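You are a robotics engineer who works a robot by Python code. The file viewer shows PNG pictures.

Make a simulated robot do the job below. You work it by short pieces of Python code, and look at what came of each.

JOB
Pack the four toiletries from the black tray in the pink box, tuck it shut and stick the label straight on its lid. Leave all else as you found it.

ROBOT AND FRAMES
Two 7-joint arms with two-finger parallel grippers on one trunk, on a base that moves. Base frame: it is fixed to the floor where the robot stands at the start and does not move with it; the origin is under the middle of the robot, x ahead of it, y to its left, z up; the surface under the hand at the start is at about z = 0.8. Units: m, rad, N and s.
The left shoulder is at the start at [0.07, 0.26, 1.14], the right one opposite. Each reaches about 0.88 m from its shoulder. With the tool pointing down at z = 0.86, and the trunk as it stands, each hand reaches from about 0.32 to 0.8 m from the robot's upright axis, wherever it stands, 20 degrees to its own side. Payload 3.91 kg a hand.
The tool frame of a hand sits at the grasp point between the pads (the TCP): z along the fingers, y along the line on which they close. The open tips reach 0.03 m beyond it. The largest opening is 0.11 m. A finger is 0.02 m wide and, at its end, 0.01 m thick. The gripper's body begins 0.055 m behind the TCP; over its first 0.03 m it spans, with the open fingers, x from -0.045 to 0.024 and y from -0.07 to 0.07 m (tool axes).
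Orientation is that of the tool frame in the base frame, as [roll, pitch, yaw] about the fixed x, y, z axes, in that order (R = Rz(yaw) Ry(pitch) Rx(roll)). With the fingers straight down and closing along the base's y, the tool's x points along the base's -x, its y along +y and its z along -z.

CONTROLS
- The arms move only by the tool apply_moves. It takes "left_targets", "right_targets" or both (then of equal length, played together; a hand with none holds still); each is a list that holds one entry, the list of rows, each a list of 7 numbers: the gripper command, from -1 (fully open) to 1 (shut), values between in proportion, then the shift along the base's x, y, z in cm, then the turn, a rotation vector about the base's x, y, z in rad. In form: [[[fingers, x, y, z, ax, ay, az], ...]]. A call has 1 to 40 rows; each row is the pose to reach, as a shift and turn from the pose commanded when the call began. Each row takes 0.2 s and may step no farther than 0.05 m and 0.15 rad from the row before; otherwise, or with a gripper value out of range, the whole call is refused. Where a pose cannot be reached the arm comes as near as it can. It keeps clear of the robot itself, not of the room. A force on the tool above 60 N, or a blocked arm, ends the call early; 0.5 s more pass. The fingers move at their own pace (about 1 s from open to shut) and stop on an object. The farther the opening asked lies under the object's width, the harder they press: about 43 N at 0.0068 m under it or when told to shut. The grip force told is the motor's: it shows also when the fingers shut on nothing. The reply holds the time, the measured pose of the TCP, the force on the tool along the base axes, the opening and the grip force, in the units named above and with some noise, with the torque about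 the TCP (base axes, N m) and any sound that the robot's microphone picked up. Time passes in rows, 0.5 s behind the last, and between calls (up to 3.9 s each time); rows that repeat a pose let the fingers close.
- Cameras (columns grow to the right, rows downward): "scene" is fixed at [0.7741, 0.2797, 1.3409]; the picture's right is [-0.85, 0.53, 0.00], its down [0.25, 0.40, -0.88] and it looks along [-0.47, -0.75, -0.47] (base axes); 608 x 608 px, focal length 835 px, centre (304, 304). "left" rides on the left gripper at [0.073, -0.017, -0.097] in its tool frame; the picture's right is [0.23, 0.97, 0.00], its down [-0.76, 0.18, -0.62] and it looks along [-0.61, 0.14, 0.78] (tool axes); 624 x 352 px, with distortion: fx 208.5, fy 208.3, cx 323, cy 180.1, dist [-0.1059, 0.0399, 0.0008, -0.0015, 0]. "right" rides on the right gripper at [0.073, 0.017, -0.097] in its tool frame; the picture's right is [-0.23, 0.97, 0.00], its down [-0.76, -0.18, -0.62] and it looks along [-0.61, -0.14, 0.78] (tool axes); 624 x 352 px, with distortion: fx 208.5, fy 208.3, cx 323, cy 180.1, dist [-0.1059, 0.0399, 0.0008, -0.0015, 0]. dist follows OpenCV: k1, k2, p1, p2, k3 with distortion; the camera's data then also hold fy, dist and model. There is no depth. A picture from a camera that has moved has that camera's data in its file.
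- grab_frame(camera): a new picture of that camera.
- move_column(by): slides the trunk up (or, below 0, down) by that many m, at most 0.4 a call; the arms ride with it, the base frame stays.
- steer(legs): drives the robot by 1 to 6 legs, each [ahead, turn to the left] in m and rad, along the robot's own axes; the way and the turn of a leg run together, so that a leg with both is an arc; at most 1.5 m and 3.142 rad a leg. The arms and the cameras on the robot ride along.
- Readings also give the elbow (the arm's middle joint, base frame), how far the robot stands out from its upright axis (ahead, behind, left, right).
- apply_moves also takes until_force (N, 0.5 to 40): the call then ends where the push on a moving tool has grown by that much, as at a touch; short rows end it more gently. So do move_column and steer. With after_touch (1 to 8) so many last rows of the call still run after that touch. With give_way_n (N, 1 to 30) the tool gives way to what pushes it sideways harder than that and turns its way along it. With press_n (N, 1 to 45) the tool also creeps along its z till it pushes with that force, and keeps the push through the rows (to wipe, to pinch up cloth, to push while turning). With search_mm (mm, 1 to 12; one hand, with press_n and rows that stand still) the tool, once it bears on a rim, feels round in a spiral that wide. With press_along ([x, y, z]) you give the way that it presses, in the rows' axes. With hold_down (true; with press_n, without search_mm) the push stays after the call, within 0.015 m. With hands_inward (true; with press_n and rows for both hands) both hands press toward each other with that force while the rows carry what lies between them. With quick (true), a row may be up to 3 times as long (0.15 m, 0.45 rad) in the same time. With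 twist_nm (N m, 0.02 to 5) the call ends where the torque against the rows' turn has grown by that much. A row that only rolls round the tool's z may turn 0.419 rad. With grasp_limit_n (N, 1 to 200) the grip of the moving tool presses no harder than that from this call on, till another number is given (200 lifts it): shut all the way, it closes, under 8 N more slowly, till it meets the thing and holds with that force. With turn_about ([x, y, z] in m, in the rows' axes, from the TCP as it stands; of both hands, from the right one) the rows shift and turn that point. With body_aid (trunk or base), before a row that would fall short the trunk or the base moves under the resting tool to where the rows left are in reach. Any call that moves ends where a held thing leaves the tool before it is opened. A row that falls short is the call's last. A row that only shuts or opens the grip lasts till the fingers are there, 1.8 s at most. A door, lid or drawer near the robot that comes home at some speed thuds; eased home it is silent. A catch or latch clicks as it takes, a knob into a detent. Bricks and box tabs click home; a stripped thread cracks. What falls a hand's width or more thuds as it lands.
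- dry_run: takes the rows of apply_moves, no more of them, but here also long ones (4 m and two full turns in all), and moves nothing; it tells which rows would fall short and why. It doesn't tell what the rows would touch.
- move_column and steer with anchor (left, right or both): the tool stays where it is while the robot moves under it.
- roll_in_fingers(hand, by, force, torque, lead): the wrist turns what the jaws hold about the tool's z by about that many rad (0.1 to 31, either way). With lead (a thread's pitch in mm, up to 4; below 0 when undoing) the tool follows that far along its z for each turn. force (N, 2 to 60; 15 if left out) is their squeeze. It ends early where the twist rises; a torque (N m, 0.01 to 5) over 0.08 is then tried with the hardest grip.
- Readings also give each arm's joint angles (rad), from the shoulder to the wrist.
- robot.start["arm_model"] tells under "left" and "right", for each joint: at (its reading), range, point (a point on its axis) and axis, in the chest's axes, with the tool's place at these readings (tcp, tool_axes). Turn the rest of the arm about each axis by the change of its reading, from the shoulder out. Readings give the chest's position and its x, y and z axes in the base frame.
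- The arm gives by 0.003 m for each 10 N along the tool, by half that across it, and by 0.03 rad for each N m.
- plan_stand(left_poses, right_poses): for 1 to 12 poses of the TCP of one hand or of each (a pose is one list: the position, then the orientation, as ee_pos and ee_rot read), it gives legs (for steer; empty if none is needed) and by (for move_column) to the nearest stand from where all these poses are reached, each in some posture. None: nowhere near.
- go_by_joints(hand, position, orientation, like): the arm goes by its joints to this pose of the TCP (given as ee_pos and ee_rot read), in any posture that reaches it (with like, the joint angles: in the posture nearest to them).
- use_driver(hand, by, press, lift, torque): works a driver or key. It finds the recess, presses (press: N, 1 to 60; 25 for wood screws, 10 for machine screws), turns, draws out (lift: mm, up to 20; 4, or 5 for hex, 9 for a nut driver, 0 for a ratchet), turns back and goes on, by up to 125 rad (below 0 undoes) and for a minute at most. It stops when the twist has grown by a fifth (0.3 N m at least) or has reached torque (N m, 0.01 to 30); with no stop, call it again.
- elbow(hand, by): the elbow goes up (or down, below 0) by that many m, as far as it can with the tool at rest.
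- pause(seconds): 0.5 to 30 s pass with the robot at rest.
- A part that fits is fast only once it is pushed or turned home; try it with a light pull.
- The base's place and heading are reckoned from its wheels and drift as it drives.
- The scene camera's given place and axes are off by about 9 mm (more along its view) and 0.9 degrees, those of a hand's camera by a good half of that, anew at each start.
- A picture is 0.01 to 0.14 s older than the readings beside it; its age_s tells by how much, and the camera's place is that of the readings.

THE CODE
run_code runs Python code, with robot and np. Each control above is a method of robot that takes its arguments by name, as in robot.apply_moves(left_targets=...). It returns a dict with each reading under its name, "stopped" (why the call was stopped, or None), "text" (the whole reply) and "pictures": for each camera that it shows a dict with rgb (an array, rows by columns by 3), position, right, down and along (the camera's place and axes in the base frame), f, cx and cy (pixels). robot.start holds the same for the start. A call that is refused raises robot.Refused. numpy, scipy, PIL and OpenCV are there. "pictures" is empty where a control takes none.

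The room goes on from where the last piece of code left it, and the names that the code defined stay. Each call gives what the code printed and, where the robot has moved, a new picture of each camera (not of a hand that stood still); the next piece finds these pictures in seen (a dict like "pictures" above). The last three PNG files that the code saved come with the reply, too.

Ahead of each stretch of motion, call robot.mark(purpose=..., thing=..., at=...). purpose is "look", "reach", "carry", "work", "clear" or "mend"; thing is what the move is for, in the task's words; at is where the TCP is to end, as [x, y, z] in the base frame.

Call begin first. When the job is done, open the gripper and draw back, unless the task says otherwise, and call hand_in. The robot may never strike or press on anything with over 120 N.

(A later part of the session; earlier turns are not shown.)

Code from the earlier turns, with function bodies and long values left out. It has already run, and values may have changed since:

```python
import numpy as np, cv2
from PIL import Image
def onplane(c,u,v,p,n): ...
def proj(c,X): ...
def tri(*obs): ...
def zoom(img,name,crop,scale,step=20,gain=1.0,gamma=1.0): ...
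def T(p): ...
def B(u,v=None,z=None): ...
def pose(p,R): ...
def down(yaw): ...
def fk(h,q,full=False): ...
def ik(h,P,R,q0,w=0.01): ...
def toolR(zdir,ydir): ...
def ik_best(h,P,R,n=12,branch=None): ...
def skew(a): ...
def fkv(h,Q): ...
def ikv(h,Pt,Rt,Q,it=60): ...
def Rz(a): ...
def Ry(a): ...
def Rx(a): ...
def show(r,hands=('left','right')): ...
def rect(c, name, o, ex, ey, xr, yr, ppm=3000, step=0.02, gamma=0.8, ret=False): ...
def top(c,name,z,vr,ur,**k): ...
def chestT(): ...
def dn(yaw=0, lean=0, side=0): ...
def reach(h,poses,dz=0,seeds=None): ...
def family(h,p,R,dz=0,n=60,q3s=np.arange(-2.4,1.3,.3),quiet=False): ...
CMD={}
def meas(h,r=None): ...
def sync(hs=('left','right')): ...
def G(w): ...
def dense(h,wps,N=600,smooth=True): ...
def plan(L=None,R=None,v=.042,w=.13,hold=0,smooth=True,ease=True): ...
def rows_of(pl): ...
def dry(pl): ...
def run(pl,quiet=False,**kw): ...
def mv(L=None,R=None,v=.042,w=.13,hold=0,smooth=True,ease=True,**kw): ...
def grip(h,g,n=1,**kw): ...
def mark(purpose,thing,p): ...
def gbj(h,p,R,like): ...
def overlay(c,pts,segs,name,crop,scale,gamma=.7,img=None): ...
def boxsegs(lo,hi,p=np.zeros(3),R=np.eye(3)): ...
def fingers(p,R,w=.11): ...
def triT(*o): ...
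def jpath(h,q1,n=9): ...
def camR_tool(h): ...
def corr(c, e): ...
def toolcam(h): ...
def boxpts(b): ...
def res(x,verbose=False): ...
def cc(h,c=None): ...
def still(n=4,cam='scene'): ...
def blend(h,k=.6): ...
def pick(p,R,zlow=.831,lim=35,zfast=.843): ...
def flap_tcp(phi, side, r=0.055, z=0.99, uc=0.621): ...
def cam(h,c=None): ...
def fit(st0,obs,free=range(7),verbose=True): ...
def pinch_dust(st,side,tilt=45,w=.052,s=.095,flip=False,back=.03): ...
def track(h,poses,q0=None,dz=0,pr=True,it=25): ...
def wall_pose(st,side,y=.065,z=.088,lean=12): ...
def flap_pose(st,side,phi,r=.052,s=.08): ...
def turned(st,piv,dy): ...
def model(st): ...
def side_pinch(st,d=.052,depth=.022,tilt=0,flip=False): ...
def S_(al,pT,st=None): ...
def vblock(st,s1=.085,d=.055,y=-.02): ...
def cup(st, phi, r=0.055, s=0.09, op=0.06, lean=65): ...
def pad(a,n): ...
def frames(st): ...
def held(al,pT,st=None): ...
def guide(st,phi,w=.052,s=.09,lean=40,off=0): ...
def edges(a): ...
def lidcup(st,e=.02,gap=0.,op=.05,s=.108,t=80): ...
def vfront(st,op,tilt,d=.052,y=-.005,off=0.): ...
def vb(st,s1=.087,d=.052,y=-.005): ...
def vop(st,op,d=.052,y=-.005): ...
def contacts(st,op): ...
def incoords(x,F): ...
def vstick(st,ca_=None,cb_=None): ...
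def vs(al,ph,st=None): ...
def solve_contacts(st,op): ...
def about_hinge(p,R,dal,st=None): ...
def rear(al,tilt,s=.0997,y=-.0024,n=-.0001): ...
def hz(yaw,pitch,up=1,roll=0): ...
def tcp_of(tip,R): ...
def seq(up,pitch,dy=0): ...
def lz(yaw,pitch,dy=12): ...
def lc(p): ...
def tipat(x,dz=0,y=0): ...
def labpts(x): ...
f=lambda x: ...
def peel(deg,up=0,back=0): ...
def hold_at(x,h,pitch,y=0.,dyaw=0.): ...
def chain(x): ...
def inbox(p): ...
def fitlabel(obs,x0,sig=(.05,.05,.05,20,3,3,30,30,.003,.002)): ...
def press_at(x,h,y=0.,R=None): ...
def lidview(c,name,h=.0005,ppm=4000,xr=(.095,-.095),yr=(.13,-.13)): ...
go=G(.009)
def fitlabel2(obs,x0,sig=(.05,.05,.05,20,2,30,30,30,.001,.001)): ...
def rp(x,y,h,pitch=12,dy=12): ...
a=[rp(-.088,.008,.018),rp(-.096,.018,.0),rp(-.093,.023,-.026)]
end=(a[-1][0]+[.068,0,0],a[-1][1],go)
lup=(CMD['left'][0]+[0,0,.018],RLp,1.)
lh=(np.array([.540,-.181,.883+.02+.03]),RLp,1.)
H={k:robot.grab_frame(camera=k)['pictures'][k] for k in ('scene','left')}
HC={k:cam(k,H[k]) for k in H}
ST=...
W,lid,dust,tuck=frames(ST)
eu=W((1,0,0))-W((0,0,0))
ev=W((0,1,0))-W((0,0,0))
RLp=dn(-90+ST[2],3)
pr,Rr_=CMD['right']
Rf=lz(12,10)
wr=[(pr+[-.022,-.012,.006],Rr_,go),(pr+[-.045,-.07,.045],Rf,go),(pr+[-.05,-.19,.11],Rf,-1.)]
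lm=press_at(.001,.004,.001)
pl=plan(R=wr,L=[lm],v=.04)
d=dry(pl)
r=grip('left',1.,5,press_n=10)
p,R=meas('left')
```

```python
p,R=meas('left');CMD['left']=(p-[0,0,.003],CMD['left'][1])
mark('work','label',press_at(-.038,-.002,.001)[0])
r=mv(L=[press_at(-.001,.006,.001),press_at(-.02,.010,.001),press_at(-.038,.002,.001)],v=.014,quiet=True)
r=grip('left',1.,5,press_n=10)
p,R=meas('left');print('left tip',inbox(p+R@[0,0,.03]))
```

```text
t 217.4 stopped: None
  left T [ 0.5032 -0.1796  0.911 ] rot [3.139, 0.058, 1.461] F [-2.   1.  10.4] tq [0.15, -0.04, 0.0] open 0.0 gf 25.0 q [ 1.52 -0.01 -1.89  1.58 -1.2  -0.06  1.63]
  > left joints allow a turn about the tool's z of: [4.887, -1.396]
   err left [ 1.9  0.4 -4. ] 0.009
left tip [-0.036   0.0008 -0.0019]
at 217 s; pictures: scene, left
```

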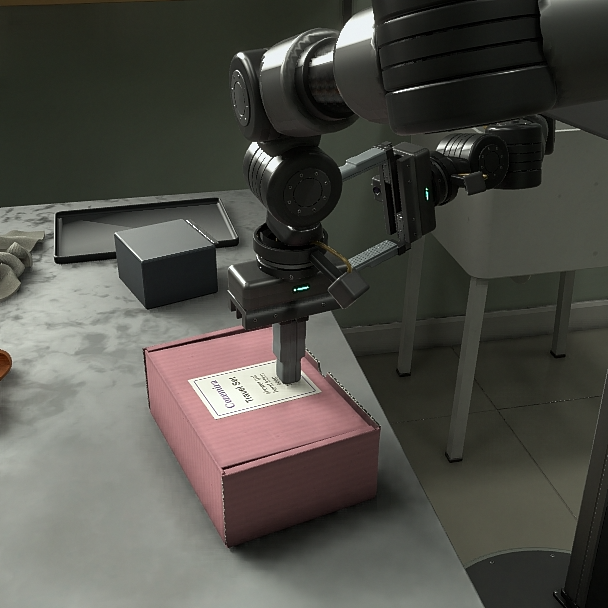

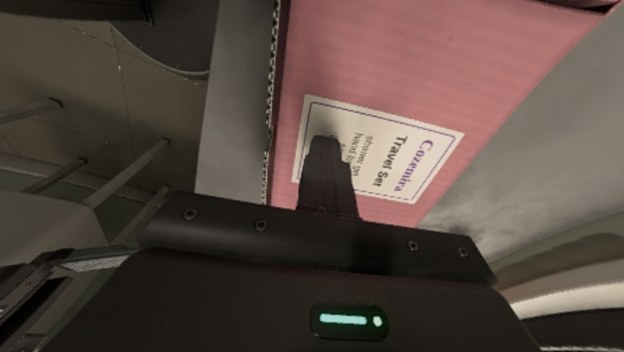

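```python
p,R=meas('left');CMD['left']=(p-[0,0,.003],CMD['left'][1])
pf=np.array([.45,-.04,1.07])
pl=plan(L=[(p+[0,0,.03],RLp,1.),(p+[-.02,.05,.10],dn(-80,12),-1.),(pf,dn(-82,20),-1.)],v=.04,hold=1);d=dry(pl);assert 'every row' in d['text']
mark('clear','label',pf)
r=run(pl)
```

```text
dry 9 rows: every row is in reach
t 219.6 stopped: None
  left T [ 0.4509 -0.0415  1.0701] rot [-3.14, 0.349, 1.358] F [-0.2 -0.8  0.7] tq [-0.03, 0.0, -0.02] open 0.1096 gf 0.0 q [ 1.72  0.63 -1.64  2.15 -1.17  0.14  1.51]
  > left joints allow a turn about the tool's z of: [4.538, -1.396]
   err left [ 0.9 -1.5  0.1] 0.006
at 220 s; pictures: scene, left
```

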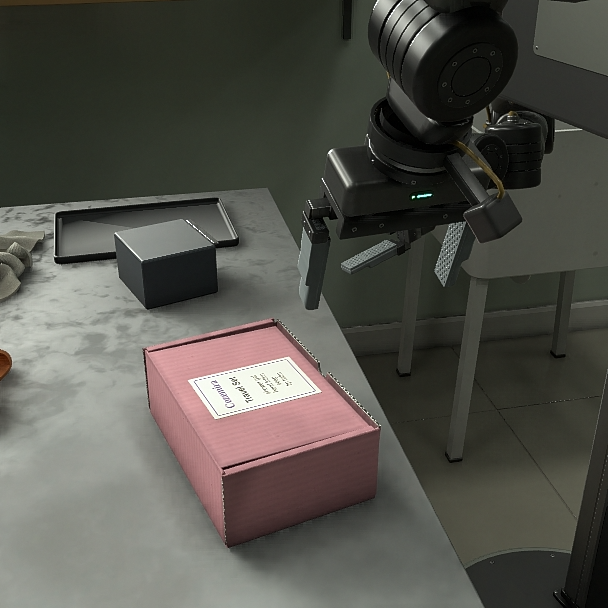

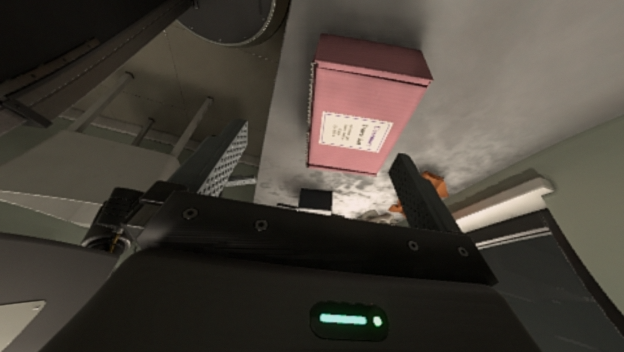

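```python
H={k:robot.grab_frame(camera=k)['pictures'][k] for k in ('scene','left')}
HC={k:cam(k,H[k]) for k in H}
a=np.array(H['scene']['rgb']);b=np.array(robot.start['pictures']['scene']['rgb'])
Image.fromarray(np.hstack([b[150:608,0:480],a[150:608,0:480]])).resize((1440,687),Image.BICUBIC).save('a.png')
# rectify on the lid's own (slightly sloping) plane
es_=eu*np.cos(np.radians(1.9))+np.array([0,0,np.sin(np.radians(1.9))])
im=rect(HC['scene'],'b.png',W((0,0,.0825)),ev,es_,(.13,-.13),(.095,-.095),ppm=4000,step=.02,ret=True)
m=(im[...,1]>190)&(im[...,2]>170);m[:100]=0;m[680:]=0;m[:,:250]=0;m[:,800:]=0
cs,_=cv2.findContours(cv2.morphologyEx(m.astype(np.uint8),cv2.MORPH_CLOSE,np.ones((15,15))),cv2.RETR_EXTERNAL,cv2.CHAIN_APPROX_NONE)
rc=cv2.minAreaRect(max(cs,key=cv2.contourArea));print('label centre y,x',.13-rc[0][0]/4000,.095-rc[0][1]/4000,'size',np.array(rc[1])/4000,'angle',rc[2])
zoom(H['scene']['rgb'],'c.png',(135,305,395,560),4,20,gamma=.8)
```

```text
label centre y,x 0.00441695404052736 0.0006404266357421945 size [0.115  0.0775] angle 88.93909454345703
at 220 s; pictures: a.png, b.png, c.png
```

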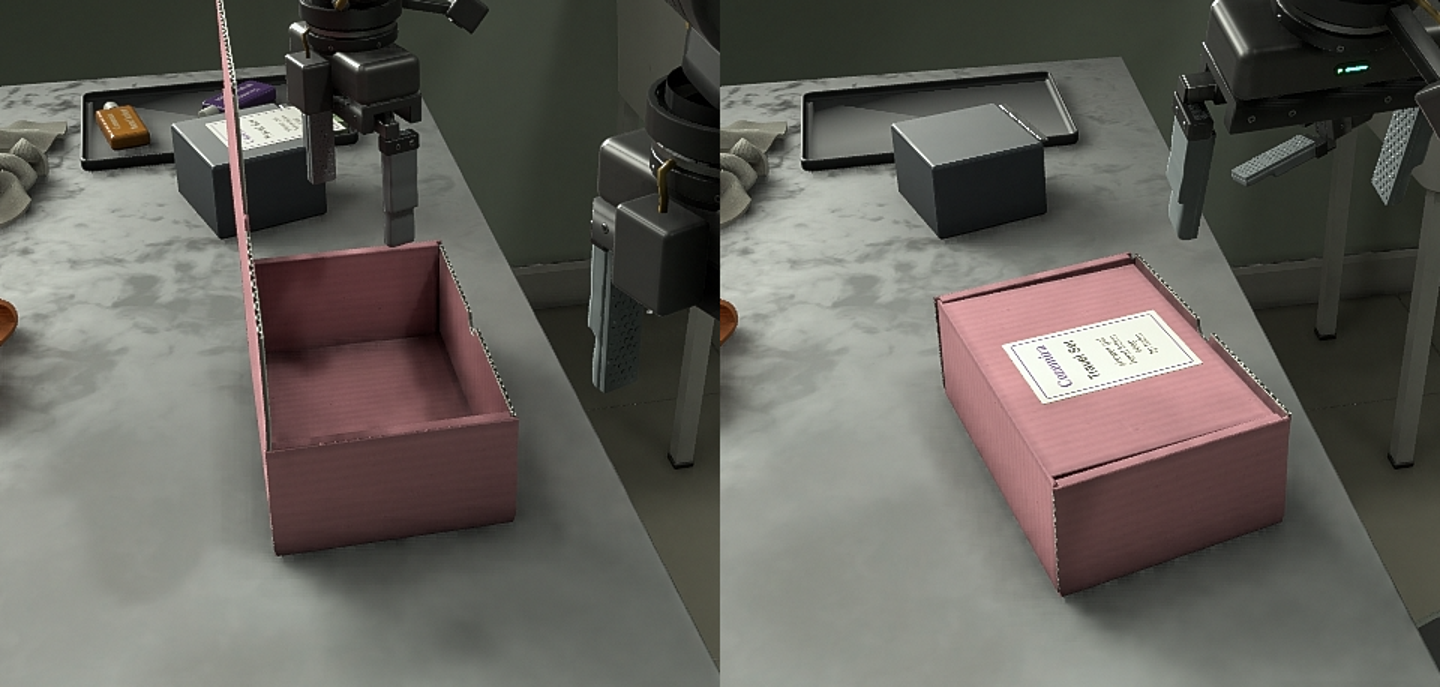

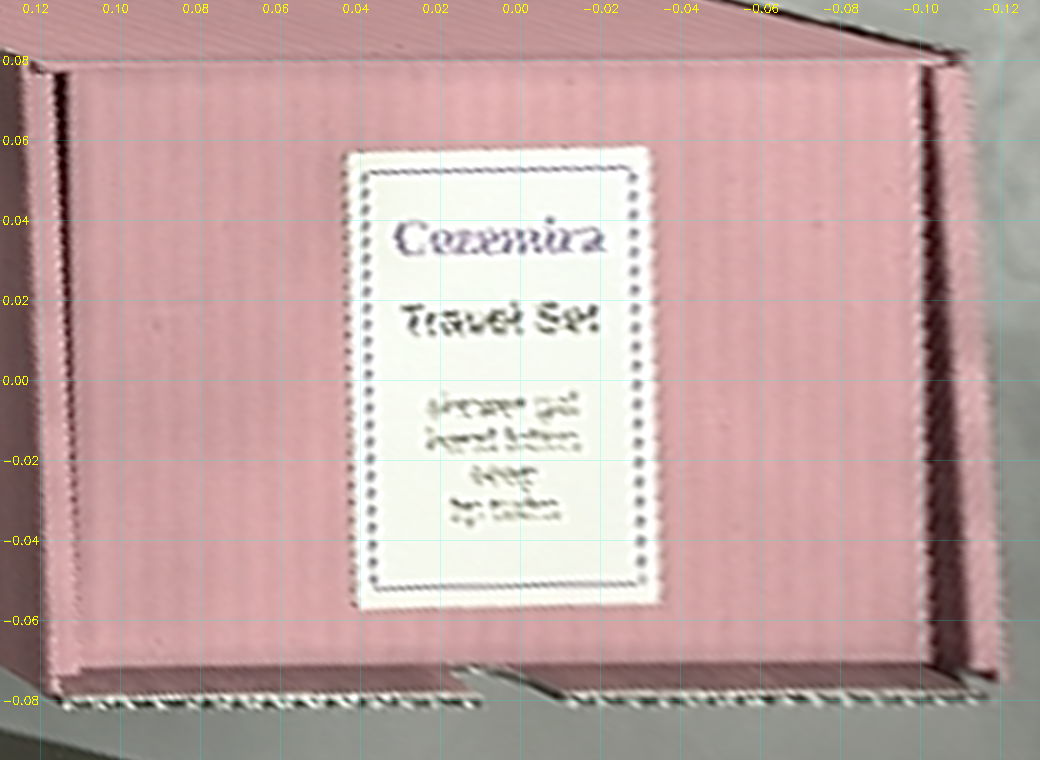

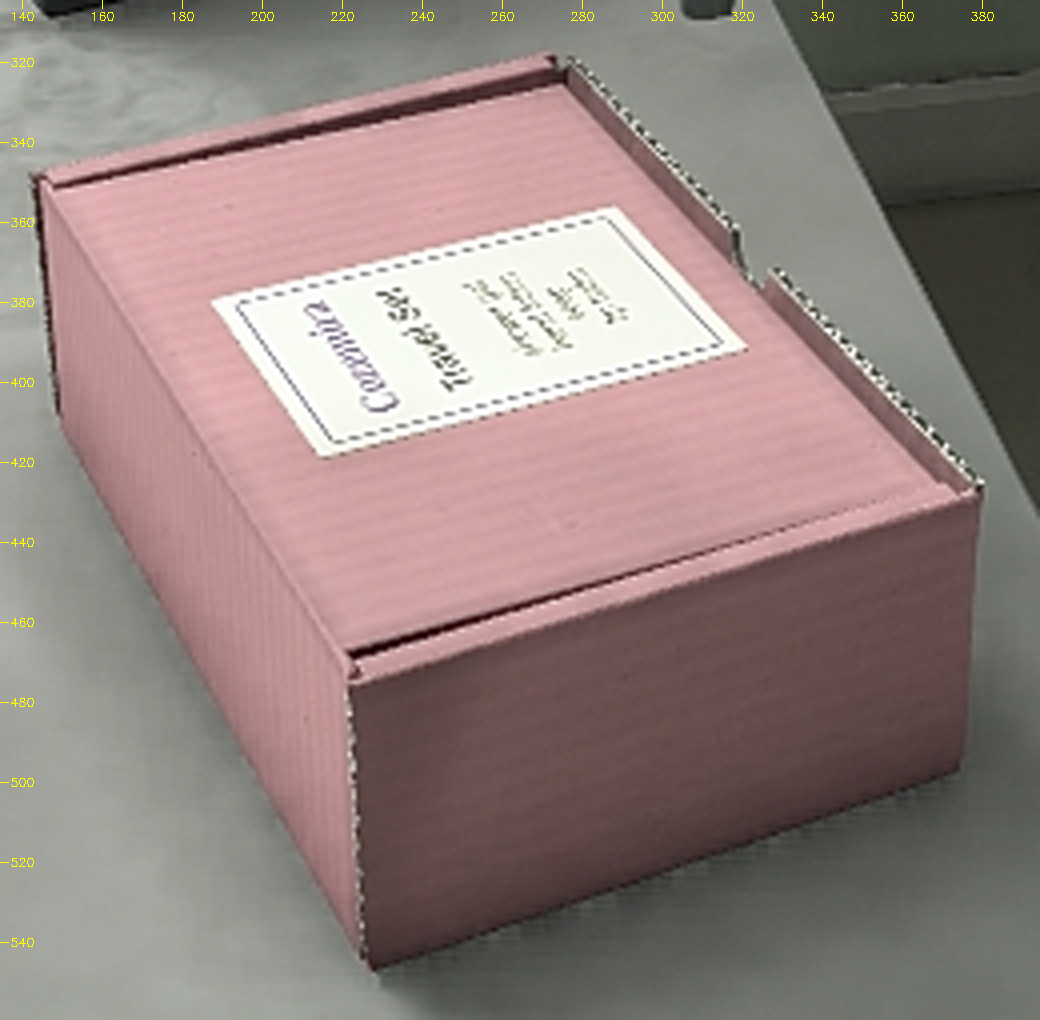

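Request:
hand_in()

```text
Handed in.
```

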